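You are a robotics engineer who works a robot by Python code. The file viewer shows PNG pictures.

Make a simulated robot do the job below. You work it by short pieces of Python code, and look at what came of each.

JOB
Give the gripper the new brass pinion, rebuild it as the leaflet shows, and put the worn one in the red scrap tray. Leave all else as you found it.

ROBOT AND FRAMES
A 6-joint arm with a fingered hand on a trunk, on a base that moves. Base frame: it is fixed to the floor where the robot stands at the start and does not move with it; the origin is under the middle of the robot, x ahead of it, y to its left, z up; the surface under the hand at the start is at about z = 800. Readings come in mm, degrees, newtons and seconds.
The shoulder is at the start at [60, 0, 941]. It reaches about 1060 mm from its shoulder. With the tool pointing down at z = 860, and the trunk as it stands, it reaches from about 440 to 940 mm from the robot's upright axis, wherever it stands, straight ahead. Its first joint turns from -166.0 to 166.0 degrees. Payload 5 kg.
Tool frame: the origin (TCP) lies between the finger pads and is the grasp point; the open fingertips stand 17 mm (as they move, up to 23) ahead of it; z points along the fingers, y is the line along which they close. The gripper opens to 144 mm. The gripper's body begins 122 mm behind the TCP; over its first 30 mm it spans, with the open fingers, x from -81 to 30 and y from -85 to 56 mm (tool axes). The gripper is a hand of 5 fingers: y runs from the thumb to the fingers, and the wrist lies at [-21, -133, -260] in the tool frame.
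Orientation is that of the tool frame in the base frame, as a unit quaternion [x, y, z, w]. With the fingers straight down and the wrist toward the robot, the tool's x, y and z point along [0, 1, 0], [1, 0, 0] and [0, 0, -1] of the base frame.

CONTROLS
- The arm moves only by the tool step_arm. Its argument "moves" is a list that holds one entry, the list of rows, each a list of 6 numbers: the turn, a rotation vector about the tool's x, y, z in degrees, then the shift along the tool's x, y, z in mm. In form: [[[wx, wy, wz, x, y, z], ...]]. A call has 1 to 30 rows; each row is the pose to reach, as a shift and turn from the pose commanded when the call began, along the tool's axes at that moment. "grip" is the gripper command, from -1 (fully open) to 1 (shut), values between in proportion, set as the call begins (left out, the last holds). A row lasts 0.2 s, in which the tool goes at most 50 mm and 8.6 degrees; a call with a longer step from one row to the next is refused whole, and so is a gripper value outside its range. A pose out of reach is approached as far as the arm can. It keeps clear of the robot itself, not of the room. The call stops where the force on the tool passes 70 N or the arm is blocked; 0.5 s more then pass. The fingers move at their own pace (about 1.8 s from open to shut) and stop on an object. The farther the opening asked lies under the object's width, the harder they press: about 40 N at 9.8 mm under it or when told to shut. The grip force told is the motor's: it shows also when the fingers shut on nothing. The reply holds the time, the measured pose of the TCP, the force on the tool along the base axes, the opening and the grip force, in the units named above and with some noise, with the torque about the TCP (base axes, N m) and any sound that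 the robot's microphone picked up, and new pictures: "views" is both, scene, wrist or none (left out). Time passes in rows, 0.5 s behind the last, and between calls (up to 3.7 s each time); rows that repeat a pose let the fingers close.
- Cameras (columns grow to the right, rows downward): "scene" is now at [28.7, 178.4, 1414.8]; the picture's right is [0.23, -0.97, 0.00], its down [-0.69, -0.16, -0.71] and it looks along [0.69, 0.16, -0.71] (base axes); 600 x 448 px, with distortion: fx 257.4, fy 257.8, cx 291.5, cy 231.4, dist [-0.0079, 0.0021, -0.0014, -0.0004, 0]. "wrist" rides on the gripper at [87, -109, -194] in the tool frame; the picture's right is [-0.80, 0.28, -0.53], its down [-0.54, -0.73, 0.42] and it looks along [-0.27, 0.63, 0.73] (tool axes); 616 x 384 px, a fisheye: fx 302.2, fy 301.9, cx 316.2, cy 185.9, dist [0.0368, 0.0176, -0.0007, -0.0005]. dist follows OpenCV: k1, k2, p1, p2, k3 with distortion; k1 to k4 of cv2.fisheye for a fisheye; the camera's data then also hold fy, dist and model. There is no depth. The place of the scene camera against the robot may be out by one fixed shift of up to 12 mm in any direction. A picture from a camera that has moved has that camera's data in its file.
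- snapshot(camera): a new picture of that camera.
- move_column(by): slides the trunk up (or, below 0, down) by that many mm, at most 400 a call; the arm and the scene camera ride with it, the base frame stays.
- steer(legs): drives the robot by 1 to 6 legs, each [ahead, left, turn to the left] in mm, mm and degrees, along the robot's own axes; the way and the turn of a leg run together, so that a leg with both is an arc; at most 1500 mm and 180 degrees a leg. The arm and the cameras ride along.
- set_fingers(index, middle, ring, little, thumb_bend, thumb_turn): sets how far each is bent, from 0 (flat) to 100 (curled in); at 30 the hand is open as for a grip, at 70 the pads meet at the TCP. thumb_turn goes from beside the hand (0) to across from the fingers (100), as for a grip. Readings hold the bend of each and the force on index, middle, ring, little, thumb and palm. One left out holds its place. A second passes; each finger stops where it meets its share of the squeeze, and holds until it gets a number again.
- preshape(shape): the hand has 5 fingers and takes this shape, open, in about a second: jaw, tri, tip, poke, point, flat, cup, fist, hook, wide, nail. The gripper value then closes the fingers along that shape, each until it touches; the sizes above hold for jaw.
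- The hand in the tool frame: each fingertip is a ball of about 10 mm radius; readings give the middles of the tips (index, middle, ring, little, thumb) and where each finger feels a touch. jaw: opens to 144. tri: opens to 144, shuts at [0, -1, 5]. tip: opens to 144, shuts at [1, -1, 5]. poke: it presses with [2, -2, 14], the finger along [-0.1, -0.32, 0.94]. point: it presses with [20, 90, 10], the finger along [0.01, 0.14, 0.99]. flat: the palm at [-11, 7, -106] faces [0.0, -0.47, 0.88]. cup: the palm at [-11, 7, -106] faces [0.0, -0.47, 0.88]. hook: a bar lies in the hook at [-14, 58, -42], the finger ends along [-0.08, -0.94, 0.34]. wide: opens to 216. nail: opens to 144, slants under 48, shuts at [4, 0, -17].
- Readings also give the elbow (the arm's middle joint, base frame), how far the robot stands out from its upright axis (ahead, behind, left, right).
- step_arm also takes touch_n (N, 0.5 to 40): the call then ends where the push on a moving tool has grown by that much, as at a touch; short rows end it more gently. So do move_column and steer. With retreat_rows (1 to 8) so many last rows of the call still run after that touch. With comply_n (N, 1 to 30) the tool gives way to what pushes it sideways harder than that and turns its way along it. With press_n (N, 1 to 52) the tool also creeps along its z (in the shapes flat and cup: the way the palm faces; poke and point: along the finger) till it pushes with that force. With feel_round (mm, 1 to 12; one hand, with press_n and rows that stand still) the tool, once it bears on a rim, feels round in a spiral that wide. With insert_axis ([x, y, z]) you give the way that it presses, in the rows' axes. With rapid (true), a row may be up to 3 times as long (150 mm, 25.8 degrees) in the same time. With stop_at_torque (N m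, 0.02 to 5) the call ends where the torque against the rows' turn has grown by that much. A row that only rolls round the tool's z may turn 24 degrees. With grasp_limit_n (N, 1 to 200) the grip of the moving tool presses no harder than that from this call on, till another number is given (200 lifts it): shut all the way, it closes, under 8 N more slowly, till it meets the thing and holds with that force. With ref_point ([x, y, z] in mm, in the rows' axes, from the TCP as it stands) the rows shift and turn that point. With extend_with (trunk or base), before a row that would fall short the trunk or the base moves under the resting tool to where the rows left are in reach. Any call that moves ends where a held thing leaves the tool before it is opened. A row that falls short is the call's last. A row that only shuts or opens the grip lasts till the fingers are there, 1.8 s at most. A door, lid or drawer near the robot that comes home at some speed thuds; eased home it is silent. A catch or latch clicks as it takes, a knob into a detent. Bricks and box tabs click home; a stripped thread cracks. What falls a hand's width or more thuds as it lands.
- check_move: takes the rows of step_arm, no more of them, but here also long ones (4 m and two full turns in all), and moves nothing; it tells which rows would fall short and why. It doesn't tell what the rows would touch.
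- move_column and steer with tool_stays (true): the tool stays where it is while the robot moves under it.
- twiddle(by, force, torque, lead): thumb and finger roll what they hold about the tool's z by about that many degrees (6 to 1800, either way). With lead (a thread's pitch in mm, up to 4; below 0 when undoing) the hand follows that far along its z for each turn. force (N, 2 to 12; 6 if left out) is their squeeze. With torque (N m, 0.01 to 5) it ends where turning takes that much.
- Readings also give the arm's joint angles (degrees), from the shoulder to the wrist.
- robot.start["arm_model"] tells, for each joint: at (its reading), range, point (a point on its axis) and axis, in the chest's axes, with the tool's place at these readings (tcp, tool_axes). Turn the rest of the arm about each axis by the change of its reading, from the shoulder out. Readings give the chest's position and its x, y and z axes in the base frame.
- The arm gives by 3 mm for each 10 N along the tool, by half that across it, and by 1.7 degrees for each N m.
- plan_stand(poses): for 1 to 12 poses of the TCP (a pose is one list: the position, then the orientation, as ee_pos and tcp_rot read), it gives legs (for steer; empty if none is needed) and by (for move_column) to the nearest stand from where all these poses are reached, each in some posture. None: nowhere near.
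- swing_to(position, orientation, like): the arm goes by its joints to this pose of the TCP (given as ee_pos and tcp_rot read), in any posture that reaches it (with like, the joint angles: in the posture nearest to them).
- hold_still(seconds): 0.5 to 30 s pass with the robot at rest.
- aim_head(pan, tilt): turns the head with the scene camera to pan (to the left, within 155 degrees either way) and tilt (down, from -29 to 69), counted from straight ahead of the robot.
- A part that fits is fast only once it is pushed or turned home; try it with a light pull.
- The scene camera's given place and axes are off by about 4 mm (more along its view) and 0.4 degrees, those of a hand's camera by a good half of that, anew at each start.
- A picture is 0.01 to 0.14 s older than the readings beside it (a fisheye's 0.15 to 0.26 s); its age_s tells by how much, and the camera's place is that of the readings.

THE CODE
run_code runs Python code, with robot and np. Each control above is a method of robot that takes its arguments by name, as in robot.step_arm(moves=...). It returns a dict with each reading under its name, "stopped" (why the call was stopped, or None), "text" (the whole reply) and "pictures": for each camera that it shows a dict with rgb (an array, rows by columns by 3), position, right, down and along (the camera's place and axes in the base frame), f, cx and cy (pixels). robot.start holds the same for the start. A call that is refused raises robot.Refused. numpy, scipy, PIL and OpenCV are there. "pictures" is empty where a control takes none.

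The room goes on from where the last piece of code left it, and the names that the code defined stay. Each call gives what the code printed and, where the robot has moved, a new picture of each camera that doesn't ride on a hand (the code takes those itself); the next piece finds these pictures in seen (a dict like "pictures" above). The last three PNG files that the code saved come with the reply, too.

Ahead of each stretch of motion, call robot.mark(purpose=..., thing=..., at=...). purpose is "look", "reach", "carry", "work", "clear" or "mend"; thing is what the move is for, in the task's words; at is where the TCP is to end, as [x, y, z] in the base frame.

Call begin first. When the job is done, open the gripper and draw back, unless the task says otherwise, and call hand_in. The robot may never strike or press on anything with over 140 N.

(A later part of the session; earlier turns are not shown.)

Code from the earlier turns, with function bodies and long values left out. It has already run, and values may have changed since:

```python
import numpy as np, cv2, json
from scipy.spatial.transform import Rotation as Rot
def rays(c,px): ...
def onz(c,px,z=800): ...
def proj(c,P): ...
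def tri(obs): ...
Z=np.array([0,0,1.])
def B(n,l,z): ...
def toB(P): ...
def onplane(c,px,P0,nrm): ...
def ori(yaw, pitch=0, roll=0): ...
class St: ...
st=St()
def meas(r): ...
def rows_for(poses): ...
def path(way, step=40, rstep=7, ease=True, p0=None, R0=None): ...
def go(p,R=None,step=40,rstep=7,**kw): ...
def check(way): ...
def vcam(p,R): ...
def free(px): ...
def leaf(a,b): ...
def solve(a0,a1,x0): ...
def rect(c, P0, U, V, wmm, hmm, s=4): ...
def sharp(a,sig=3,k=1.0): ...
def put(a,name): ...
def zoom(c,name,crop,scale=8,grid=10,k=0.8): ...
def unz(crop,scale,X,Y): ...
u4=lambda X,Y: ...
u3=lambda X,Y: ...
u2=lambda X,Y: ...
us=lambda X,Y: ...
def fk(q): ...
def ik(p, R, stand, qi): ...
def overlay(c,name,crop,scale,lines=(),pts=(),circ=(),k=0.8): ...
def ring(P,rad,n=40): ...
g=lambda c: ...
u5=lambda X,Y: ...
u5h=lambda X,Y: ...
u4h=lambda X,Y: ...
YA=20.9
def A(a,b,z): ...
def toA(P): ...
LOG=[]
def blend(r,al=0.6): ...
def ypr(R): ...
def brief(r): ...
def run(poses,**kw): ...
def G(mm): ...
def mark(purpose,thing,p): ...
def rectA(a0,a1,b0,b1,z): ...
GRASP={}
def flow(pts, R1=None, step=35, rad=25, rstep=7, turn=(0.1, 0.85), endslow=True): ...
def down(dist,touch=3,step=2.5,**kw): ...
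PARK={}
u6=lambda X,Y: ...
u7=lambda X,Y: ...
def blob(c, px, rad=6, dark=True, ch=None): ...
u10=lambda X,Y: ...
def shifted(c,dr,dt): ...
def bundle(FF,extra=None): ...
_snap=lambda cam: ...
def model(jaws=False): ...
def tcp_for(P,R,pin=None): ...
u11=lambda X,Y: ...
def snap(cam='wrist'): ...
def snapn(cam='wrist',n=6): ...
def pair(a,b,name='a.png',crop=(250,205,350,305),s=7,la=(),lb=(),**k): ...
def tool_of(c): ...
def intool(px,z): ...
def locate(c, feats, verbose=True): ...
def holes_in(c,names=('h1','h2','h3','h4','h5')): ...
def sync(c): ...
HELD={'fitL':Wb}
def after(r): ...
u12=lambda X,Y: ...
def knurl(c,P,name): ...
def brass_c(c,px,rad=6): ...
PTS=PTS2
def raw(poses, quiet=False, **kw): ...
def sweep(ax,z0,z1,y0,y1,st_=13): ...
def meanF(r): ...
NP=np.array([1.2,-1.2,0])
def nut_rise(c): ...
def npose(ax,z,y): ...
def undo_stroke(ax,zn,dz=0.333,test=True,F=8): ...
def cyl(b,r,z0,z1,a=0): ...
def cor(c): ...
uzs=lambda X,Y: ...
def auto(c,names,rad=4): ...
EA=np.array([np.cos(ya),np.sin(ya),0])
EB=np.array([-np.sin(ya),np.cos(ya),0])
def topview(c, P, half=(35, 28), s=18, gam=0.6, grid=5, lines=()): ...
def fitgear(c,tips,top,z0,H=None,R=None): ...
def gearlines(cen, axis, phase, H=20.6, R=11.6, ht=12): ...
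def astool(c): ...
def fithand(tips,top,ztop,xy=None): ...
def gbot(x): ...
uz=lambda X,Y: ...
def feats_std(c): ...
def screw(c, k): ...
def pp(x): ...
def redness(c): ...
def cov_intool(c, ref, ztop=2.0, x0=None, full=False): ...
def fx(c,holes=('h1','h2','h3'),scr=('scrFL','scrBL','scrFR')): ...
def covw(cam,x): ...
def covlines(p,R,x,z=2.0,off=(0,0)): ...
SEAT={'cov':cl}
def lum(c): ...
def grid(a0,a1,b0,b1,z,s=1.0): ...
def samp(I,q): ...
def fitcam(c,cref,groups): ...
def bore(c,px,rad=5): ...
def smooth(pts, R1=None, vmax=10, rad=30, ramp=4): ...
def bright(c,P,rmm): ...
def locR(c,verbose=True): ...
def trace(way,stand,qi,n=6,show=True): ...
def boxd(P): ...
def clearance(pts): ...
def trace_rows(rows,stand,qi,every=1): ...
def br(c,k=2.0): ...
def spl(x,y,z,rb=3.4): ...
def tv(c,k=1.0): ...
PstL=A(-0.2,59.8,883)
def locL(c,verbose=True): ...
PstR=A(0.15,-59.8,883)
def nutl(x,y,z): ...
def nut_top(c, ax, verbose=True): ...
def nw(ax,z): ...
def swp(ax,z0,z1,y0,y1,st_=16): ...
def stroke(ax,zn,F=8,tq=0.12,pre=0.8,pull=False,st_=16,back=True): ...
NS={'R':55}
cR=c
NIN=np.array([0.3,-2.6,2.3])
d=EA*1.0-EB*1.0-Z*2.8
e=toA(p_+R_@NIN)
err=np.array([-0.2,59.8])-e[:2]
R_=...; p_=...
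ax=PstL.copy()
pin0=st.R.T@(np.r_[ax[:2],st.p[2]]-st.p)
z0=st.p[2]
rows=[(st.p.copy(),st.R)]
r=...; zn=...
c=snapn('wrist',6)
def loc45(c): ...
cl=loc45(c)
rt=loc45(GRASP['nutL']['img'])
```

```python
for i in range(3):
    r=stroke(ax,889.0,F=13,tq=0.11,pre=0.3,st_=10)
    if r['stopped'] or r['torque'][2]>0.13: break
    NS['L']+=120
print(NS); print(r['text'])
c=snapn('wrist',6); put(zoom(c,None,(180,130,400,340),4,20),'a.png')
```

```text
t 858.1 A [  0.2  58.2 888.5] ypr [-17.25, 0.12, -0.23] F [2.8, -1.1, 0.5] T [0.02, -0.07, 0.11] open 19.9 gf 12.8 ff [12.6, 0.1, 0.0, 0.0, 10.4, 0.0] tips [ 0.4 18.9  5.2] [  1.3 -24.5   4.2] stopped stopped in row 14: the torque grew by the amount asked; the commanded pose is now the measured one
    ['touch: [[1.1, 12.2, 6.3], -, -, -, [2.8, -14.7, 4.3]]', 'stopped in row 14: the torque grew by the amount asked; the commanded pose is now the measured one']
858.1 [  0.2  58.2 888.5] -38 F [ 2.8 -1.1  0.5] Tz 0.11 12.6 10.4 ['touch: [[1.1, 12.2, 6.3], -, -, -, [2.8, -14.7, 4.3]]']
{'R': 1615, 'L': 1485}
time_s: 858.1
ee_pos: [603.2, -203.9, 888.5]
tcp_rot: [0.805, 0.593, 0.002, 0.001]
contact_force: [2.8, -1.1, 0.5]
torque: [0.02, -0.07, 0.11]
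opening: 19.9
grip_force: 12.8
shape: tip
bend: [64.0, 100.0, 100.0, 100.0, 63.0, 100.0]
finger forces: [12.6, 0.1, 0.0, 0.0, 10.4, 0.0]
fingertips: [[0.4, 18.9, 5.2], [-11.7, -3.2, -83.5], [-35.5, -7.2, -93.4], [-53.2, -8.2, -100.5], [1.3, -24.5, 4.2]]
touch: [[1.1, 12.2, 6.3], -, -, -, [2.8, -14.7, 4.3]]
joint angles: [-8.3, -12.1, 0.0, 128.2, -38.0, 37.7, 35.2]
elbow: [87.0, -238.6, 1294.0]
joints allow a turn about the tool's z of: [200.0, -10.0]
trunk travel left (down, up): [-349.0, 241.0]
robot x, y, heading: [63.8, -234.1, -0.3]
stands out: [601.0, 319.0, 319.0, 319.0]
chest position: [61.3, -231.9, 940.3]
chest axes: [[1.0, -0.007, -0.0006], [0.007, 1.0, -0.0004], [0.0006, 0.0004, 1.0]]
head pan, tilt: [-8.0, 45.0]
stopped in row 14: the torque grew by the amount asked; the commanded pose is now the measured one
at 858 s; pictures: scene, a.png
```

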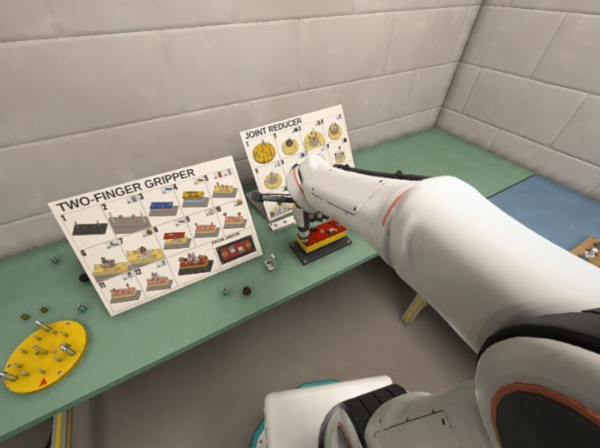

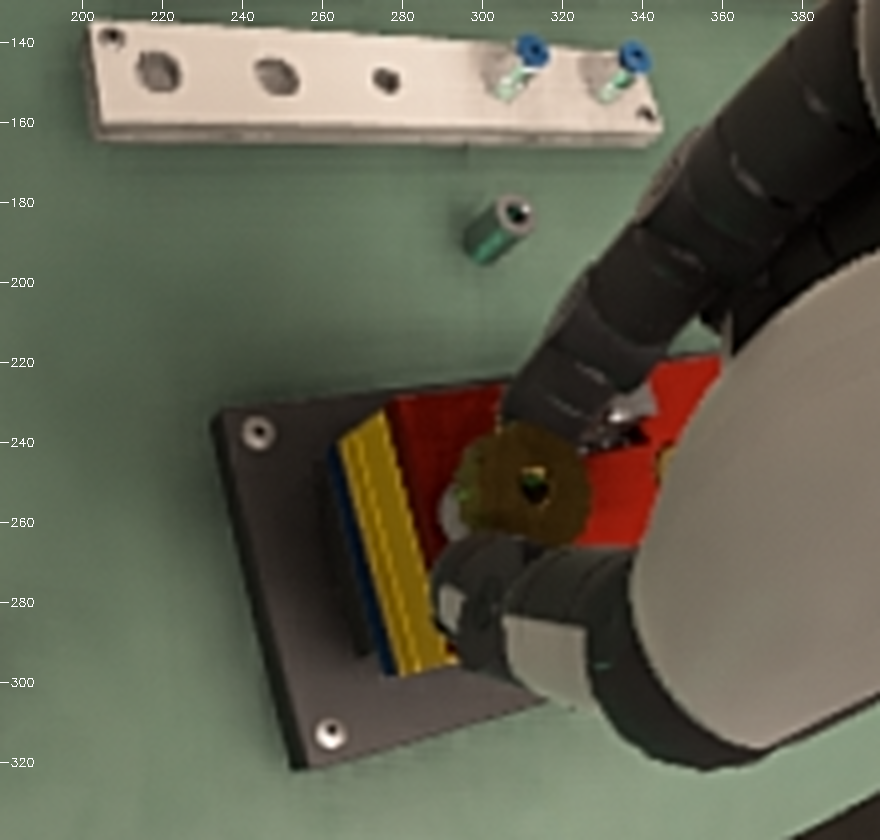

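```python
y0=ypr(st.R)[0]-YA; pc=st.p+st.R@NP+np.r_[meanF(r)[:2]*0.15,0]
rows=[]
for dy in (-3,-7,-11,-15,-19,-22,-22,-22):
    R=Rot.from_euler('z',dy,degrees=True).as_matrix()@st.R; rows.append((pc-R@NP,R))
c0=c
r=raw(rows,stop_at_torque=0.09,grasp_limit_n=15,grip=1); print(r['text'])
c=snapn('wrist',6)
pair(br(c,1.6),br(c0,1.6),'a.png',crop=(280,220,340,280),s=14)
```

```text
t 859.6 A [  0.2  58.2 888.2] ypr [-29.07, 0.14, -0.21] F [2.2, 0.3, 0.4] T [0.03, -0.03, 0.27] open 20.4 gf 14.5 ff [16.7, 0.0, 0.1, 0.0, 14.3, 0.0] tips [ 1.7 19.2  6.9] [ -0.4 -23.6   4.3] stopped stopped in row 4: the torque grew by the amount asked; the commanded pose is now the measured one
    ['touch: [[0.6, 11.4, 5.9], -, -, -, [0.7, -14.7, 4.1]]', 'stopped in row 4: the torque grew by the amount asked; the commanded pose is now the measured one']
time_s: 859.6
ee_pos: [603.2, -203.9, 888.2]
tcp_rot: [0.862, 0.507, 0.002, 0.001]
contact_force: [2.2, 0.3, 0.4]
torque: [0.03, -0.03, 0.27]
opening: 20.4
grip_force: 14.5
shape: tip
bend: [64.0, 100.0, 100.0, 100.0, 63.0, 100.0]
finger forces: [16.7, 0.0, 0.1, 0.0, 14.3, 0.0]
fingertips: [[1.7, 19.2, 6.9], [-11.7, -3.2, -83.5], [-35.5, -7.2, -93.4], [-53.2, -8.2, -100.5], [-0.4, -23.6, 4.3]]
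touch: [[0.6, 11.4, 5.9], -, -, -, [0.7, -14.7, 4.1]]
joint angles: [-12.4, -10.3, 0.0, 126.6, -49.8, 46.6, 53.1]
elbow: [97.5, -238.2, 1293.8]
joints allow a turn about the tool's z of: [190.0, -20.0]
trunk travel left (down, up): [-349.0, 241.0]
robot x, y, heading: [63.8, -234.1, -0.3]
stands out: [602.0, 319.0, 319.0, 319.0]
chest position: [61.4, -231.8, 940.3]
chest axes: [[1.0, -0.0071, -0.0007], [0.0071, 1.0, -0.0006], [0.0007, 0.0006, 1.0]]
head pan, tilt: [-8.0, 45.0]
stopped in row 4: the torque grew by the amount asked; the commanded pose is now the measured one
at 860 s; pictures: scene, a.png
```

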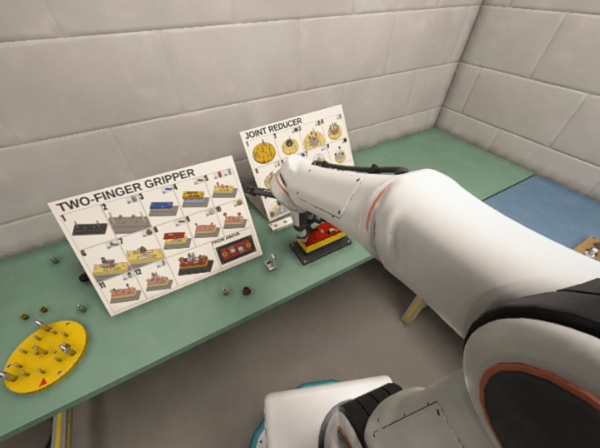

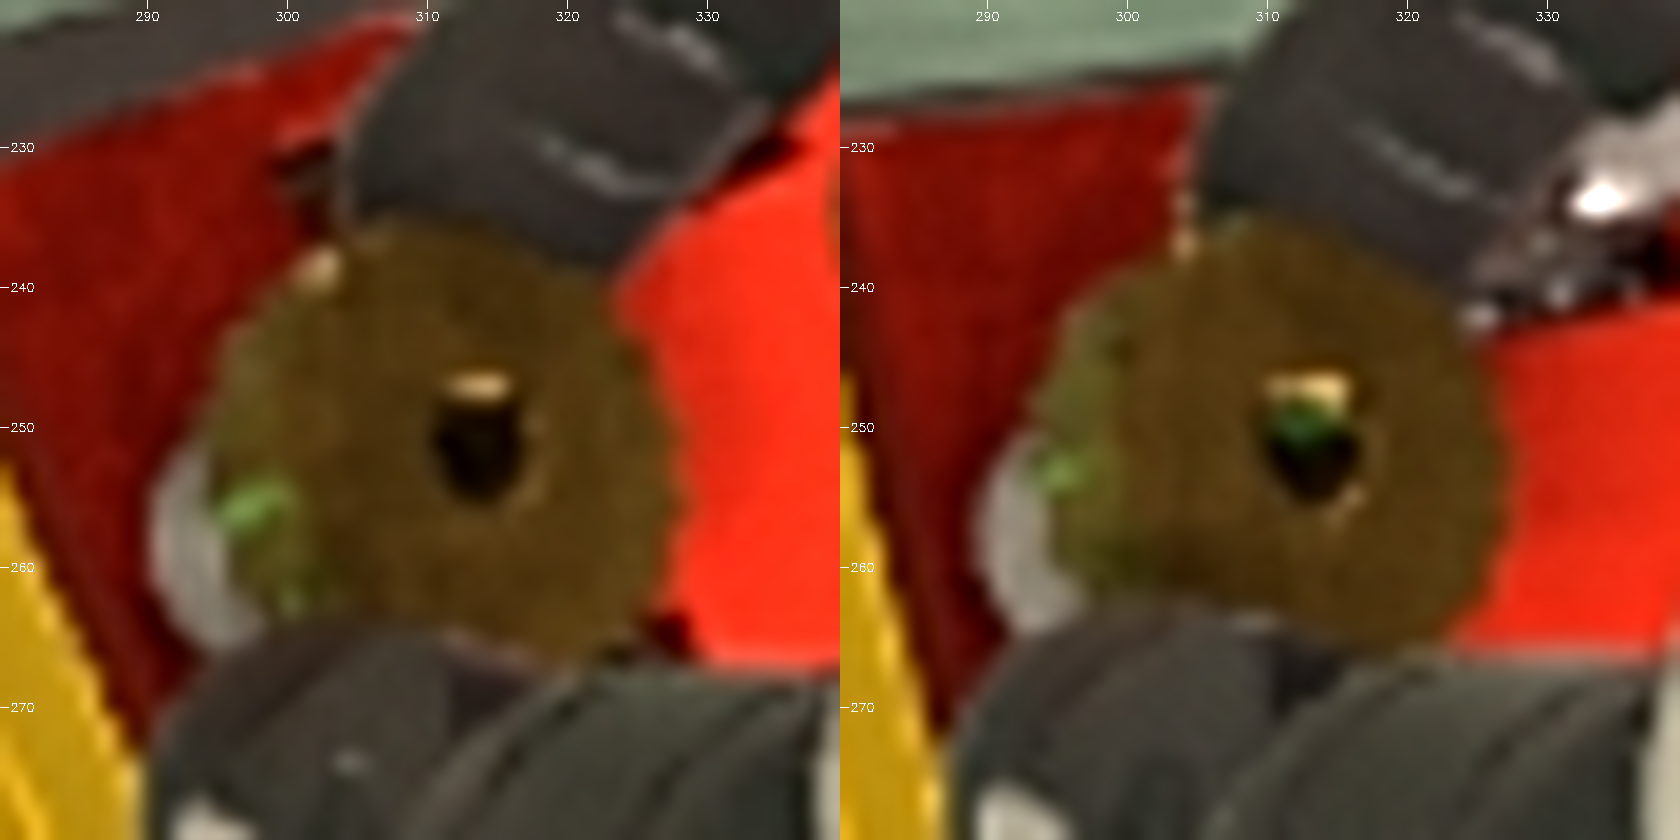

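```python
mark('clear','brass thumb nut',A(0,58,915))
r=run([(st.p,st.R)],grip=G(31),grasp_limit_n=200)
c=snapn('wrist',8); cl=loc45(c); rt=loc45(GRASP['nutL']['pre']); print(nut_top(cl,PstL),nut_top(rt,PstL)); SEAT['nutL']=cl
pair(br(cl,1.4),br(rt,1.4),'a.png',crop=(265,215,345,295),s=10,la=nw(PstL,888.2),lb=nw(PstL,888.2))
cr=(260,190,380,310)
ims=[GRASP['fitR']['pre'],GRASP['fitR']['img'],PARK['fitR']['free'],GRASP['fitL']['pre'],GRASP['fitL']['img'],HELD['fitL'],PARK['fitL']['free']]
zs=[zoom(cor(x) if 'raw' not in x else x,None,cr,4,20) for x in ims]; zs.append(zoom(c,None,(240,110,360,230),4,20))
put(np.vstack([np.hstack(zs[:4]),np.hstack(zs[4:])]),'b.png')
for r_ in LOG:
    if 20<r_['time_s']<80 and r_['shape']=='tip':
        p,R=meas(r_); print(r_['time_s'],toA(p),round(ypr(R)[0]-YA),r_['contact_force'],r_['opening'],r_['grip_force'],(r_['stopped'] or '')[:30],[l for l in r_['text'].split('\n') if l.startswith(('heard','touch'))])
```

```text
t 861.7 A [  0.5  57.7 888.5] ypr [-29.33, 0.26, -0.02] F [0.2, 0.2, 0.3] T [-0.02, 0.02, 0.0] open 33.8 gf 0.0 ff [0.0, 0.0, 0.0, 0.0, 0.1, 0.0] tips [-0.9 25.7  5.3] [  0.4 -27.1   4.3] stopped None
    ['mean force: [0.57, 0.18, -0.25]']
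locate [0.09, 0.04, -0.02, 0.35, -0.59, 0.56] res [[-0.0, -0.0], [0.0, 0.1], [-0.0, -0.0], [0.0, -0.2], [0.1, 0.1]] tcp moves [ 1.  -0.7  0.2] tcp A [  1.9  58.  887.2]
locate [-0.03, 0.02, 0.07, -0.2, 0.05, 1.06] res [[0.1, -0.1], [0.1, 0.2], [-0.1, 0.0], [-0.3, -0.2], [0.1, 0.1]] tcp moves [ 0.3 -0.4 -0.9] tcp A [ -0.9  58.9 888.1]
(np.float64(887.5), np.float64(0.0), array([314.4, 251.9])) (np.float64(887.7), np.float64(0.2), array([313.3, 248.7]))
20.4 [  0.3   9.9 953.7] 0 [0.2, 0.0, 0.3] 40.1 0.0  []
21.6 [  0.3  11.2 916.1] 0 [1.0, 0.5, 0.2] 40.7 0.1  []
23.7 [  0.4  11.  915.9] 0 [-0.3, 0.2, 0.2] 11.6 14.9  ['touch: [[1.3, 6.0, 5.5], -, -, -, [1.2, -8.5, 4.5]]']
25.5 [  0.2  10.4 943.5] 0 [0.3, -0.3, -0.7] 9.8 14.8  ['touch: [[2.7, 5.8, 4.7], -, -, -, [-0.1, -7.8, 3.3]]', 'heard: pop']
28.0 [ -8.  168.4 865.3] 0 [0.1, 0.4, 0.0] 9.8 15.0  ['touch: [[1.9, 5.6, 3.5], -, -, -, [1.3, -7.7, 2.2]]']
29.9 [ -8.2 169.3 854.6] 0 [-0.8, 0.4, -0.4] 10.2 14.6 stopped in row 7: the force on ['touch: [[1.4, 4.6, 4.5], -, -, -, [1.4, -7.7, 3.4]]']
31.8 [ -8.9 169.6 852.6] 0 [0.6, -0.3, -0.9] 40.6 0.1  []
35.2 [  1.3 -14.9 912.8] 0 [-0.6, -0.8, -0.7] 40.6 0.1  []
36.9 [  1.3 -14.9 912.4] 0 [0.3, -0.4, 0.5] 10.3 14.4  ['touch: [[1.4, 5.0, 6.1], -, -, -, [0.0, -8.9, 4.1]]']
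38.8 [  2.4 -15.4 941. ] 0 [-0.2, 0.2, 0.1] 9.0 13.7  ['touch: [[2.9, 5.2, 5.8], -, -, -, [-0.1, -8.8, 3.9]]', 'heard: pop']
41.2 [   1.5 -137.2  856.6] 0 [-0.9, 0.2, -0.2] 9.0 14.5  ['touch: [[1.7, 5.4, 5.8], -, -, -, [0.4, -8.6, 4.6]]']
43.3 [   0.6 -137.7  847.7] 0 [0.6, 0.1, 0.0] 9.9 14.0 stopped in row 7: the force on ['touch: [[1.1, 4.9, 5.7], -, -, -, [0.7, -8.8, 3.9]]']
45.0 [   0.7 -137.8  847.5] 0 [0.0, -0.7, -0.1] 37.4 0.1  []
48.1 [ 21.2 -40.3 904.4] -50 [0.3, -0.1, 0.6] 24.0 0.1  []
49.4 [ 18.4 -38.4 883.9] -50 [0.7, -0.3, 0.4] 24.0 0.1  []
50.9 [ 18.5 -38.4 884.1] -50 [0.8, 0.3, -0.4] 6.5 10.1  ['touch: [[1.5, 3.2, 6.5], -, -, -, [-1.1, -9.0, 4.6]]']
52.8 [ 18.1 -37.8 908.2] -50 [-0.2, 0.3, 0.0] 6.7 10.3  ['touch: [[0.4, 3.6, 5.0], -, -, -, [-0.2, -8.5, 3.5]]', 'heard: pop']
54.7 [140.2 -66.9 849.4] -50 [-0.7, 0.4, 0.2] 6.7 9.8  ['touch: [[0.2, 2.6, 5.5], -, -, -, [-0.7, -7.6, 3.2]]']
57.5 [143.3 -65.9 830.6] -50 [-0.4, -0.3, 1.4] 6.2 9.7 stopped in row 11: the force o ['touch: [[1.5, 2.9, 5.7], -, -, -, [-0.6, -7.8, 2.7]]']
59.0 [143.3 -65.8 830.4] -50 [-0.2, -1.0, -0.2] 24.0 0.0  []
61.6 [-15.9  35.3 905.9] -50 [-0.1, 0.4, 0.0] 25.3 0.0  []
62.7 [-16.8  34.7 883.4] -50 [0.1, -0.3, -0.6] 25.3 0.1  []
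64.6 [-17.1  34.8 883.3] -50 [-1.7, 0.5, -0.3] 7.5 8.9  ['touch: [[2.1, 2.7, 5.9], -, -, -, [1.8, -10.0, 4.7]]']
66.5 [-18.1  32.9 908.1] -50 [-0.6, -0.5, -0.2] 7.6 8.6  ['touch: [[2.2, 3.1, 4.7], -, -, -, [-0.9, -8.2, 4.3]]', 'heard: pop']
68.7 [143.  -24.8 849.9] -50 [0.4, -0.3, 0.4] 7.6 9.3  ['touch: [[3.0, 2.4, 4.8], -, -, -, [2.4, -8.7, 4.9]]']
71.6 [141.  -27.1 831.1] -50 [0.4, 0.1, 0.9] 7.2 8.8 stopped in row 11: the force o ['touch: [[3.2, 3.1, 5.4], -, -, -, [0.9, -8.7, 4.4]]']
72.9 [140.9 -27.2 830.8] -50 [-0.1, 0.0, -0.1] 23.4 0.1  []
76.0 [  3.2 -59.7 908.1] 0 [0.0, 0.1, -0.5] 38.7 0.1  []
76.9 [  1.6 -58.  890.2] 0 [0.4, -0.3, 0.3] 38.7 0.1  []
78.4 [  0.9 -58.3 890.1] 0 [1.0, -0.6, 1.2] 20.2 9.7  ['touch: [[1.4, 12.2, 6.2], -, -, -, [-0.1, -14.0, 4.0]]']
79.9 [  0.  -60.4 891.7] 0 [-0.3, 0.6, -1.1] 20.0 10.1 stopped in row 5: the force on ['touch: [[0.5, 11.5, 5.8], -, -, -, [-0.2, -14.1, 3.9]]']
at 862 s; pictures: scene, a.png, b.png
```

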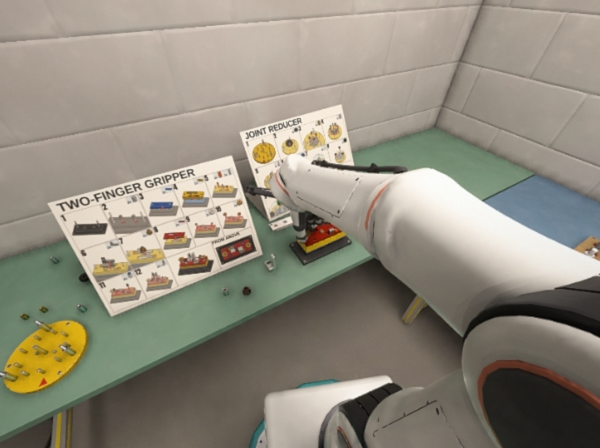

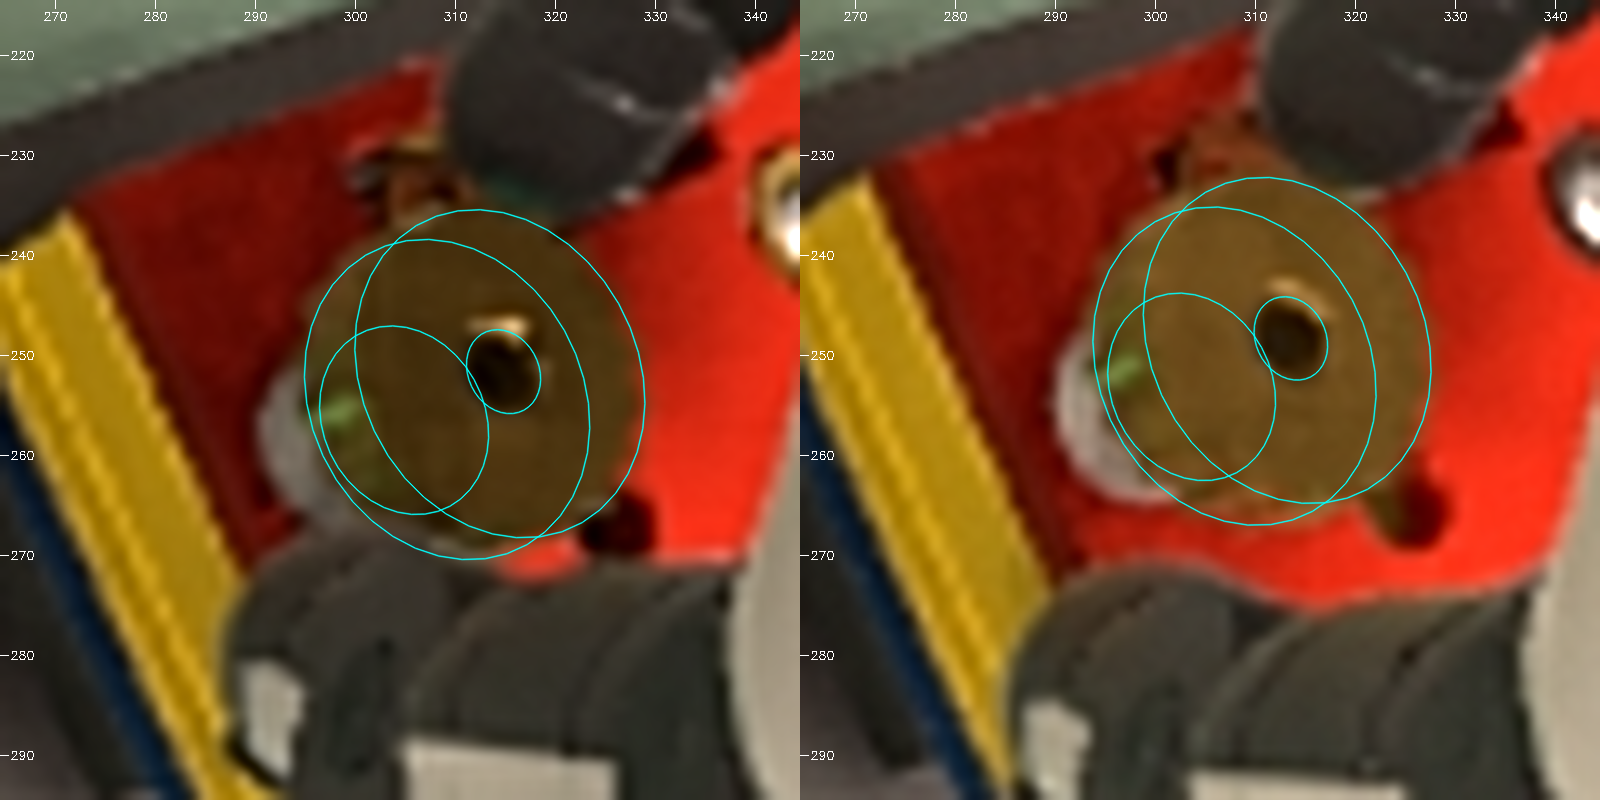

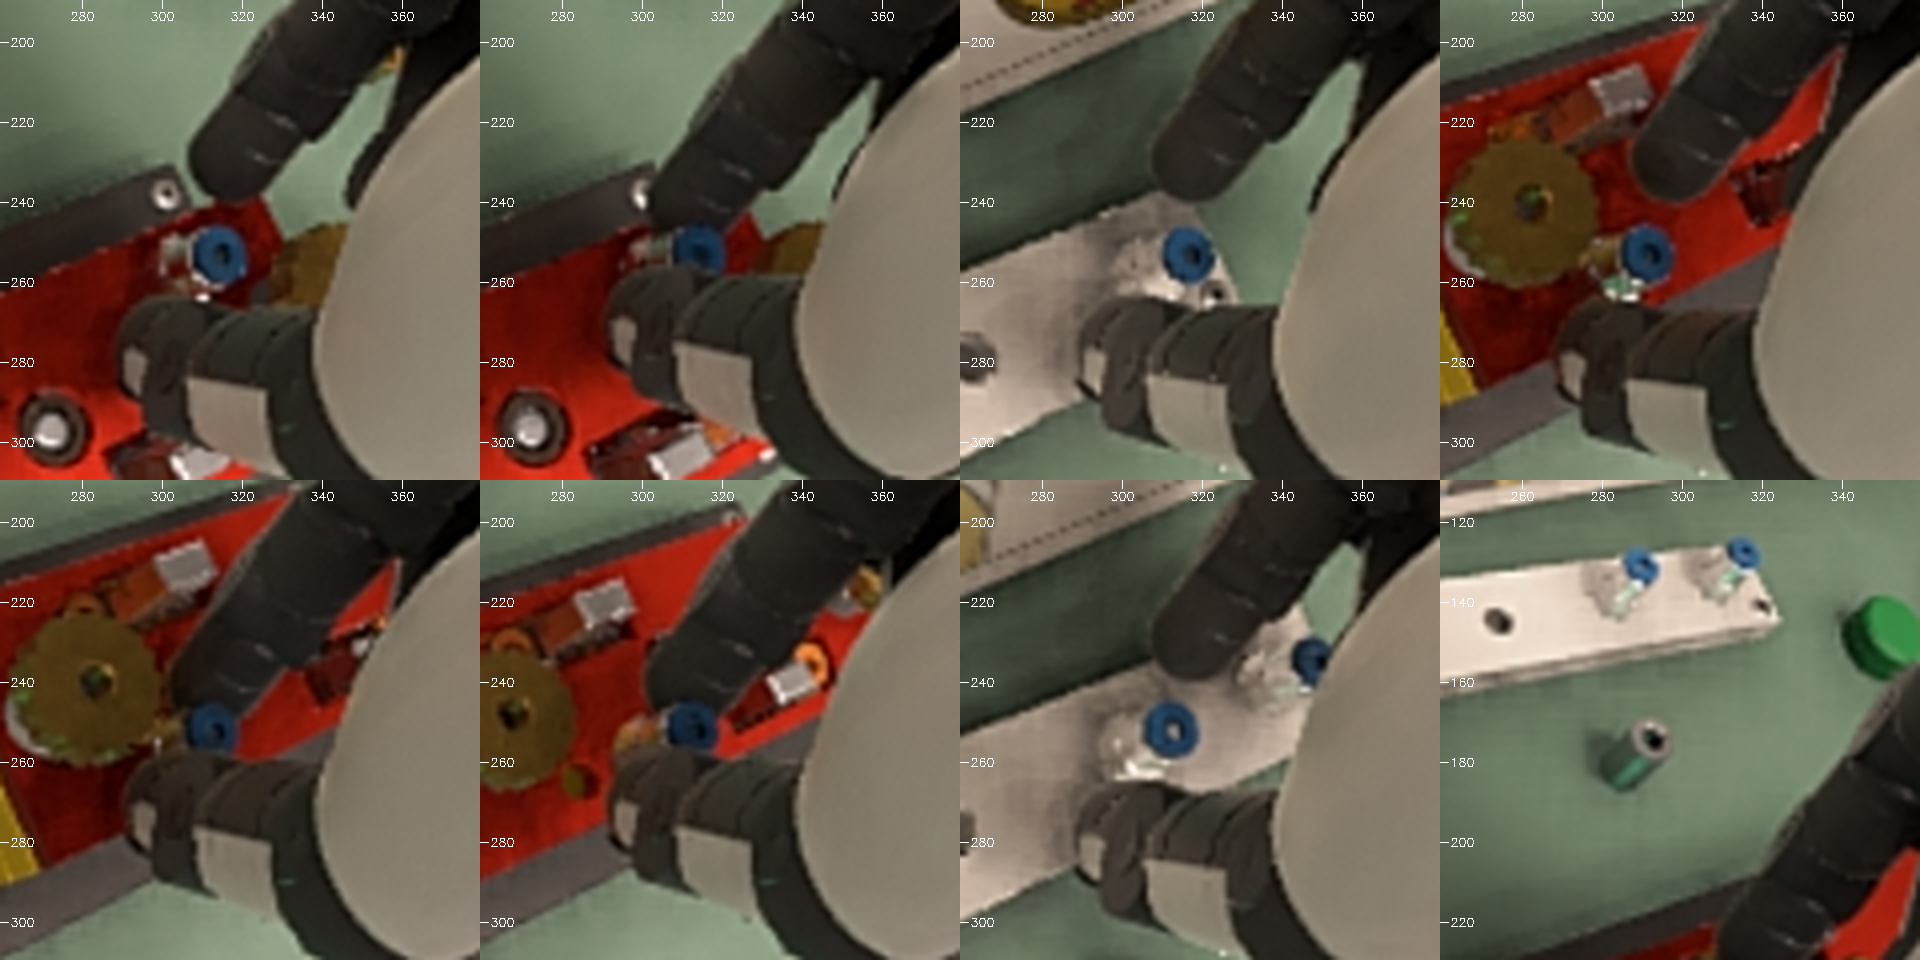

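```python
cn=cl
F=holes_in(cR,('h1','h2','h3')); print(len(F))
c1=locate(cR,F+auto(cR,['bufR','bufL'])[:1]+[(PTS['pin'],bright(cR,PTS['pin'],4))])
put(overlay(c1,None,(90,100,380,345),5,nw(PstR,888.2)+[rectA(-26.5,27.5,-70.5,70.5,863.5)],pts=[PTS[k] for k in ('h1','h2','h3','bufR','bufL','pin','hs2','scrBR','scrFR','bush','scrBL')]),'a.png')
print(nut_top(c1,PstR))
```

```text
3
locate [0.07, -0.17, -0.07, -0.66, -0.09, 0.2] res [[-0.2, 0.0], [-0.1, 0.1], [0.2, 0.0], [-1.2, -0.8], [0.7, 0.4]] tcp moves [ 0.7  1.  -0.7] tcp A [ -1.9 -64.7 888.2]
(np.float64(885.8), np.float64(0.7), array([307.2, 249.2]))
at 862 s; pictures: a.png
```

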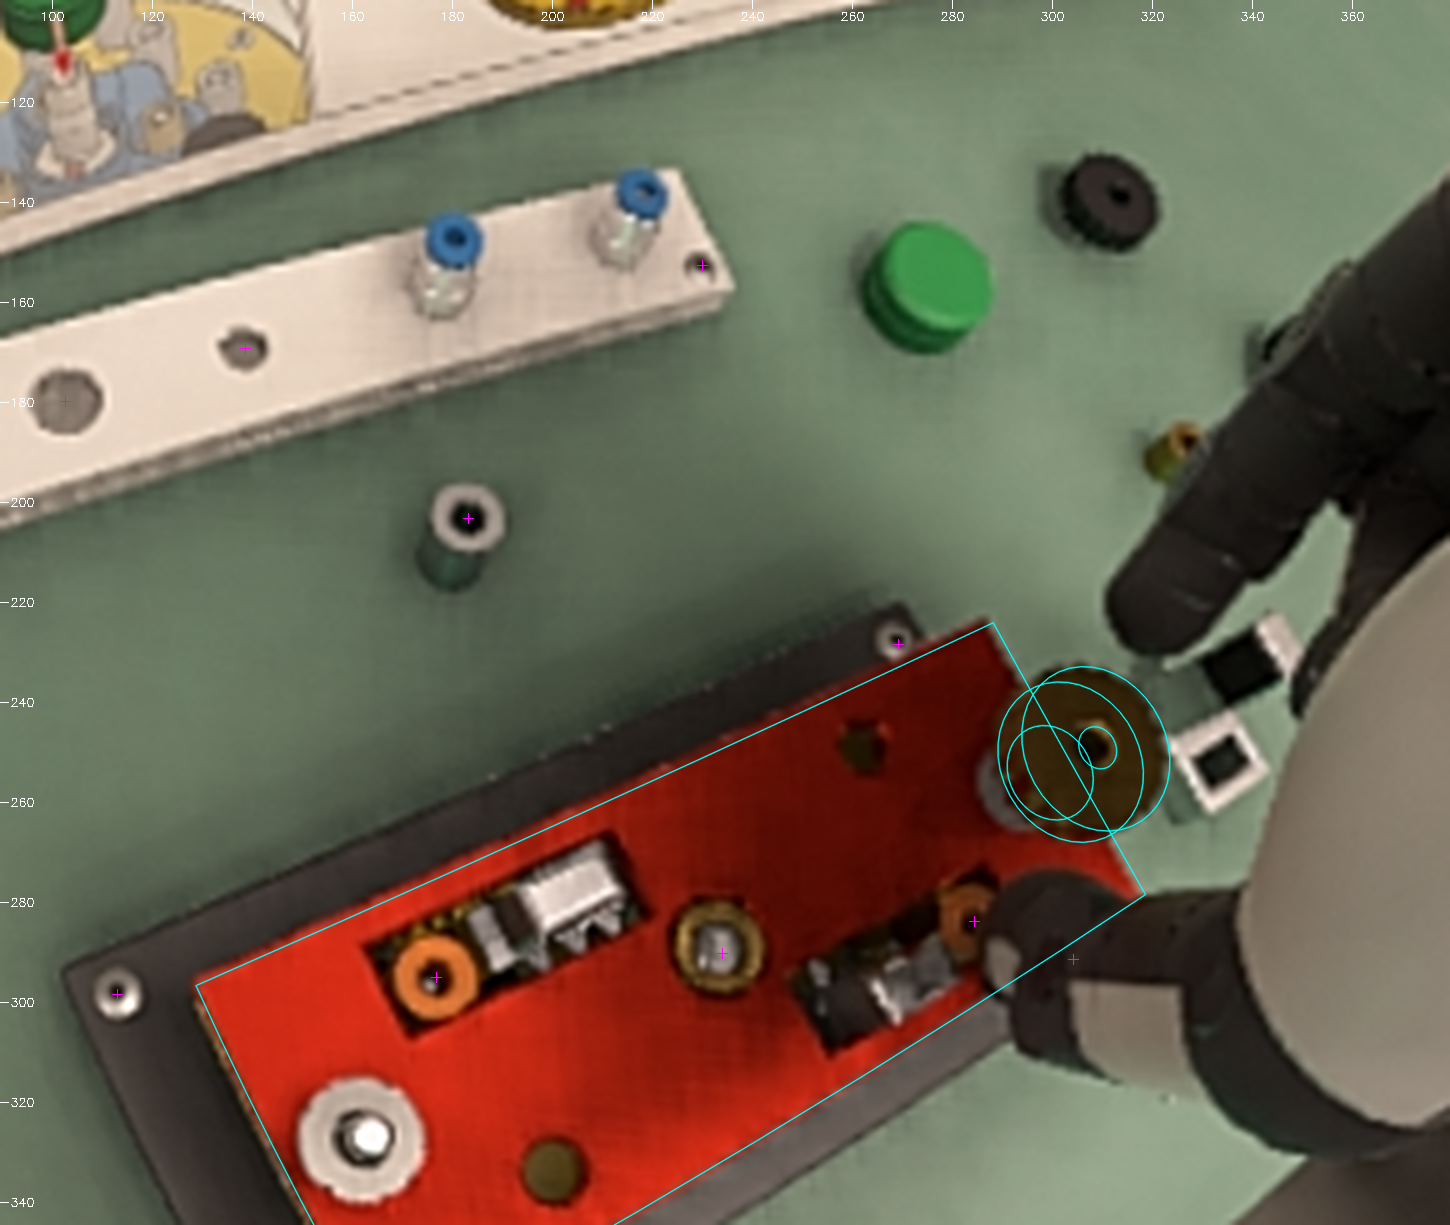

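```python
sync(cn); ax=PstR.copy(); pa,Ra=npose(ax,889.0,-10)
mark('work','brass thumb nut',pa)
r=run(flow([st.p+Z*27,pa+Z*26,pa+Z*9],Ra,step=30,rad=18,turn=(0.15,0.8)),grip=G(38),grasp_limit_n=200)
c=snapn('wrist',6); cl=locR(c); sync(cl)
r=raw([(pa+Z*d,Ra) for d in (5,2,0)],touch_n=3)
c=snapn('wrist',8); cl=locR(c); print(nut_top(cl,PstR)); p_,R_=tool_of(cl); print(R_.T@(np.r_[ax[:2],p_[2]]-p_))
rt=locR(GRASP['nutR']['pre']); print(nut_top(rt,PstR))
pair(br(cl,1.4),br(rt,1.4),'a.png',crop=(265,215,345,295),s=10,la=nw(PstR,888.2),lb=nw(PstR,888.2))
```

```text
t 864.3 A [ -0.7 -60.5 898.7] ypr [10.87, -0.18, -0.15] F [-0.8, 0.7, -0.3] T [0.01, -0.02, -0.03] open 38.5 gf 0.1 ff [0.1, 0.0, 0.0, 0.0, 0.0, 0.0] tips [ 1.4 28.9  4.6] [  0.2 -29.6   4. ] stopped None
locate [-0.07, -0.12, -0.07, -0.24, -1.21, 0.61] res [[-0.2, 0.4], [-0.3, 0.2], [-0.1, 0.1], [-0.3, -0.3], [0.1, -0.0], [0.2, -0.3], [-0.0, 0.0], [0.3, -0.1]] tcp moves [ 0.6  1.  -0.4] tcp A [  1.6 -60.2 898.6]
t 865.5 A [  0.1 -62.2 888.7] ypr [10.87, -0.18, -0.15] F [0.3, -0.8, -0.7] T [-0.03, -0.02, -0.01] open 38.5 gf 0.0 ff [0.1, 0.0, 0.1, 0.1, 0.0, 0.0] tips [ 1.4 28.9  4.6] [  0.2 -29.6   4. ] stopped None
locate [0.0, -0.07, -0.07, -0.23, -0.61, 0.11] res [[-0.0, 0.1], [-0.2, 0.3], [0.1, 0.0], [-0.3, -0.0], [0.2, -0.2], [0.1, -0.2], [-0.1, 0.0], [0.0, 0.0]] tcp moves [ 0.3  0.7 -0. ] tcp A [  1.6 -62.4 889.2]
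(np.float64(887.1), np.float64(0.4), array([310.1, 249.7]))
[ 2.4 -1.9 -0. ]
locate [-0.11, -0.04, -0.03, -0.01, -0.14, -1.85] res [[-0.1, -0.0], [0.0, 0.2], [0.1, 0.0], [-0.5, 0.0], [0.2, 0.1], [0.1, -0.2], [0.1, -0.0], [-0.2, -0.1]] tcp moves [-1.5 -0.1  1.2] tcp A [  2.1 -58.8 889.9]
(np.float64(887.1), np.float64(0.2), array([313.1, 252.3]))
at 866 s; pictures: scene, a.png
```

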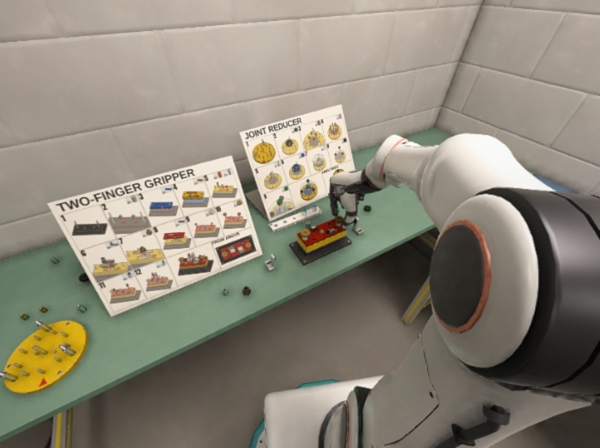

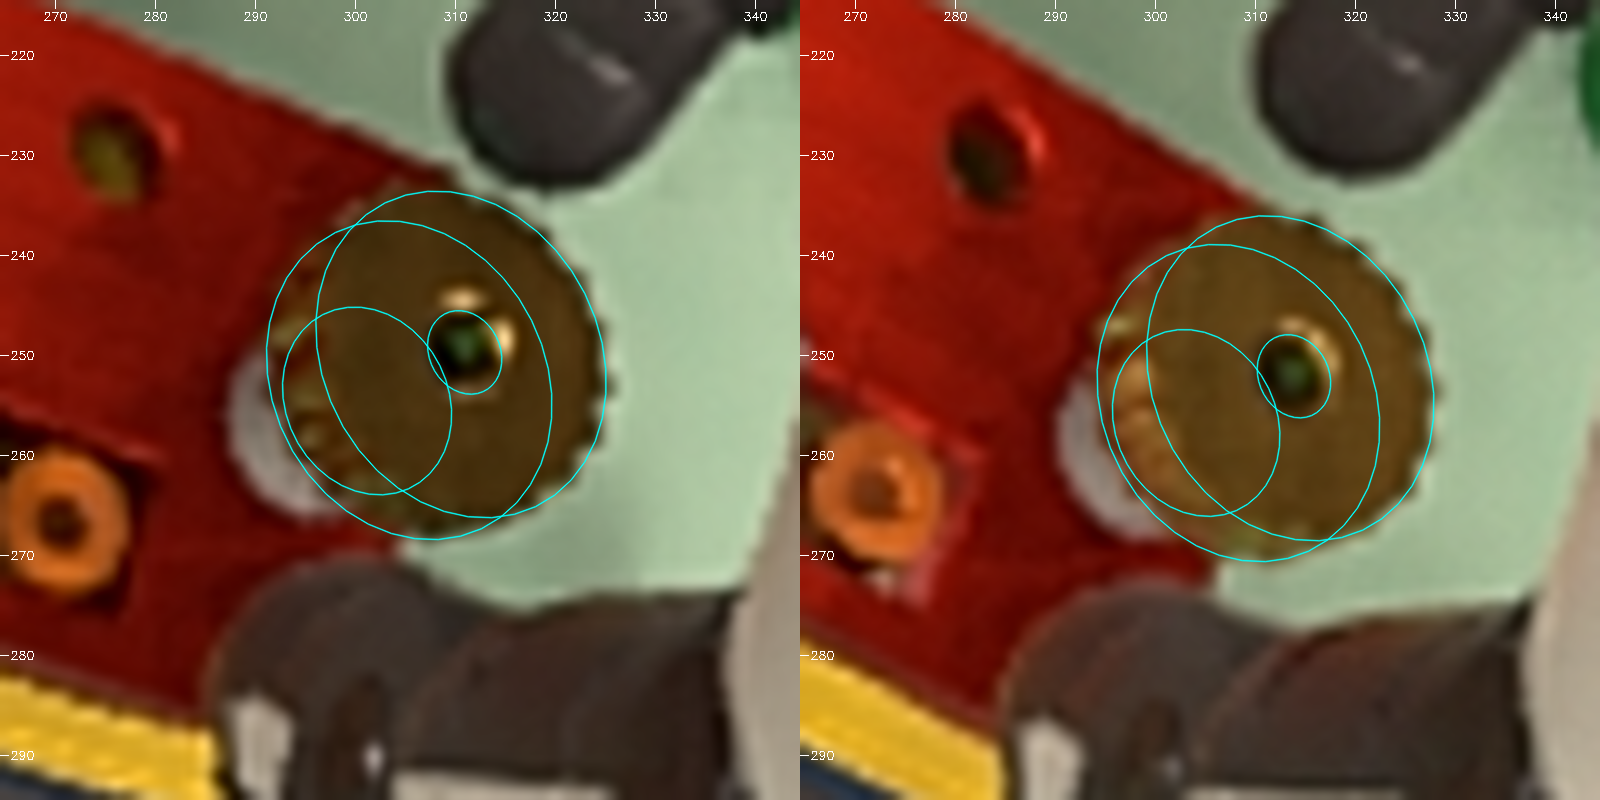

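```python
sync(cl); pin=np.array([0.7,-1.8,0]); pc=np.r_[ax[:2],st.p[2]]; p1=pc-st.R@pin
r=raw([(p1,st.R)]*2,grip=1,grasp_limit_n=15)
rows=[]
for dy in (-3,-7,-11,-15,-20,-25,-30,-35,-40):
    R=Rot.from_euler('z',dy,degrees=True).as_matrix()@st.R; rows.append((pc-R@pin,R))
r=raw(rows,stop_at_torque=0.17)
```

```text
t 866.4 A [  0.2 -60.9 889.8] ypr [10.87, -0.16, 0.02] F [0.3, 0.5, 0.2] T [-0.02, -0.02, -0.03] open 24.4 gf 4.5 ff [1.1, 0.1, 0.1, 0.1, 0.5, 0.1] tips [ 0.8 22.2  5.7] [  0.1 -25.    4.4] stopped None
    ['touch: [[0.4, 13.6, 5.8], -, -, -, [1.4, -14.1, 4.3]]']
t 868.9 A [ -2.5 -62.7 890.3] ypr [-29.33, 0.12, 0.2] F [-2.1, -3.4, 0.4] T [-0.07, -0.01, 0.13] open 23.3 gf 15.1 ff [11.0, 0.0, 0.0, 0.1, 14.5, 0.0] tips [ 0.  18.6  5.3] [ -2.6 -22.4   4.4] stopped None
    ['touch: [[1.7, 11.9, 5.1], -, -, -, [-0.2, -14.5, 4.3]]']
at 869 s; pictures: scene
```

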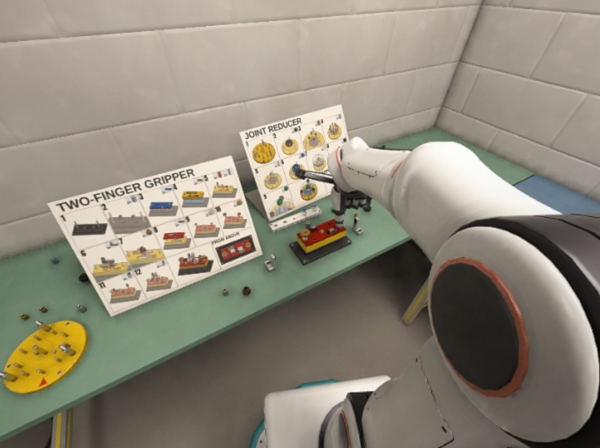

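```python
cb=cl; c=snapn('wrist',16)
def locF(c):
    F=holes_in(c,('h1','h2','h3'))+auto(c,['bufL','bush'])+[screw(c,'scrBL')]
    c1=locate(c,F,False); return locate(c,F+[(PTS['pin'],bright(c1,PTS['pin'],4))])
ca=locF(c); c0_=locF(cR)
def polar(c,ax,z=888.2,r0=10,r1=17):
    th=np.radians(np.arange(0,360,1.0)); rr=np.arange(r0,r1,0.1); T,Rr=np.meshgrid(th,rr)
    P=np.r_[ax[:2],z]+Rr.ravel()[:,None]*(np.cos(T).ravel()[:,None]*EA+np.sin(T).ravel()[:,None]*EB)
    return samp(np.asarray(c['rgb'],float),proj(c,P)).reshape(len(rr),len(th),3)
ims=[polar(x,PstR) for x in (c0_,cb,ca,rt)]
put(np.vstack([cv2.resize(np.clip(i*1.3,0,255).astype(np.uint8),None,fx=5,fy=3,interpolation=cv2.INTER_CUBIC) for i in ims]),'a.png')
put(np.hstack([zoom(br(x,1.4),None,(285,225,335,275),12) for x in (c0_,cb,ca)]),'b.png')
```

```text
locate [0.33, -0.21, -0.92, 1.6, -0.35, -1.21] res [[-0.3, 0.1], [-0.3, 0.1], [-0.4, -0.1], [0.1, 0.3], [-0.1, -0.1], [0.3, -0.3], [0.8, -0.2]] tcp moves [ 0.9 -0.6  2.2] tcp A [ -0.3 -62.3 890.3]
locate [0.02, -0.09, -0.04, -0.51, -0.25, -0.57] res [[-0.2, 0.1], [-0.2, 0.2], [0.1, 0.1], [-0.3, -0.1], [-0.0, -0.0], [0.0, -0.4], [0.5, 0.1]] tcp moves [0.2 1.  0.1] tcp A [ -2.3 -64.4 889. ]
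at 869 s; pictures: a.png, b.png
```

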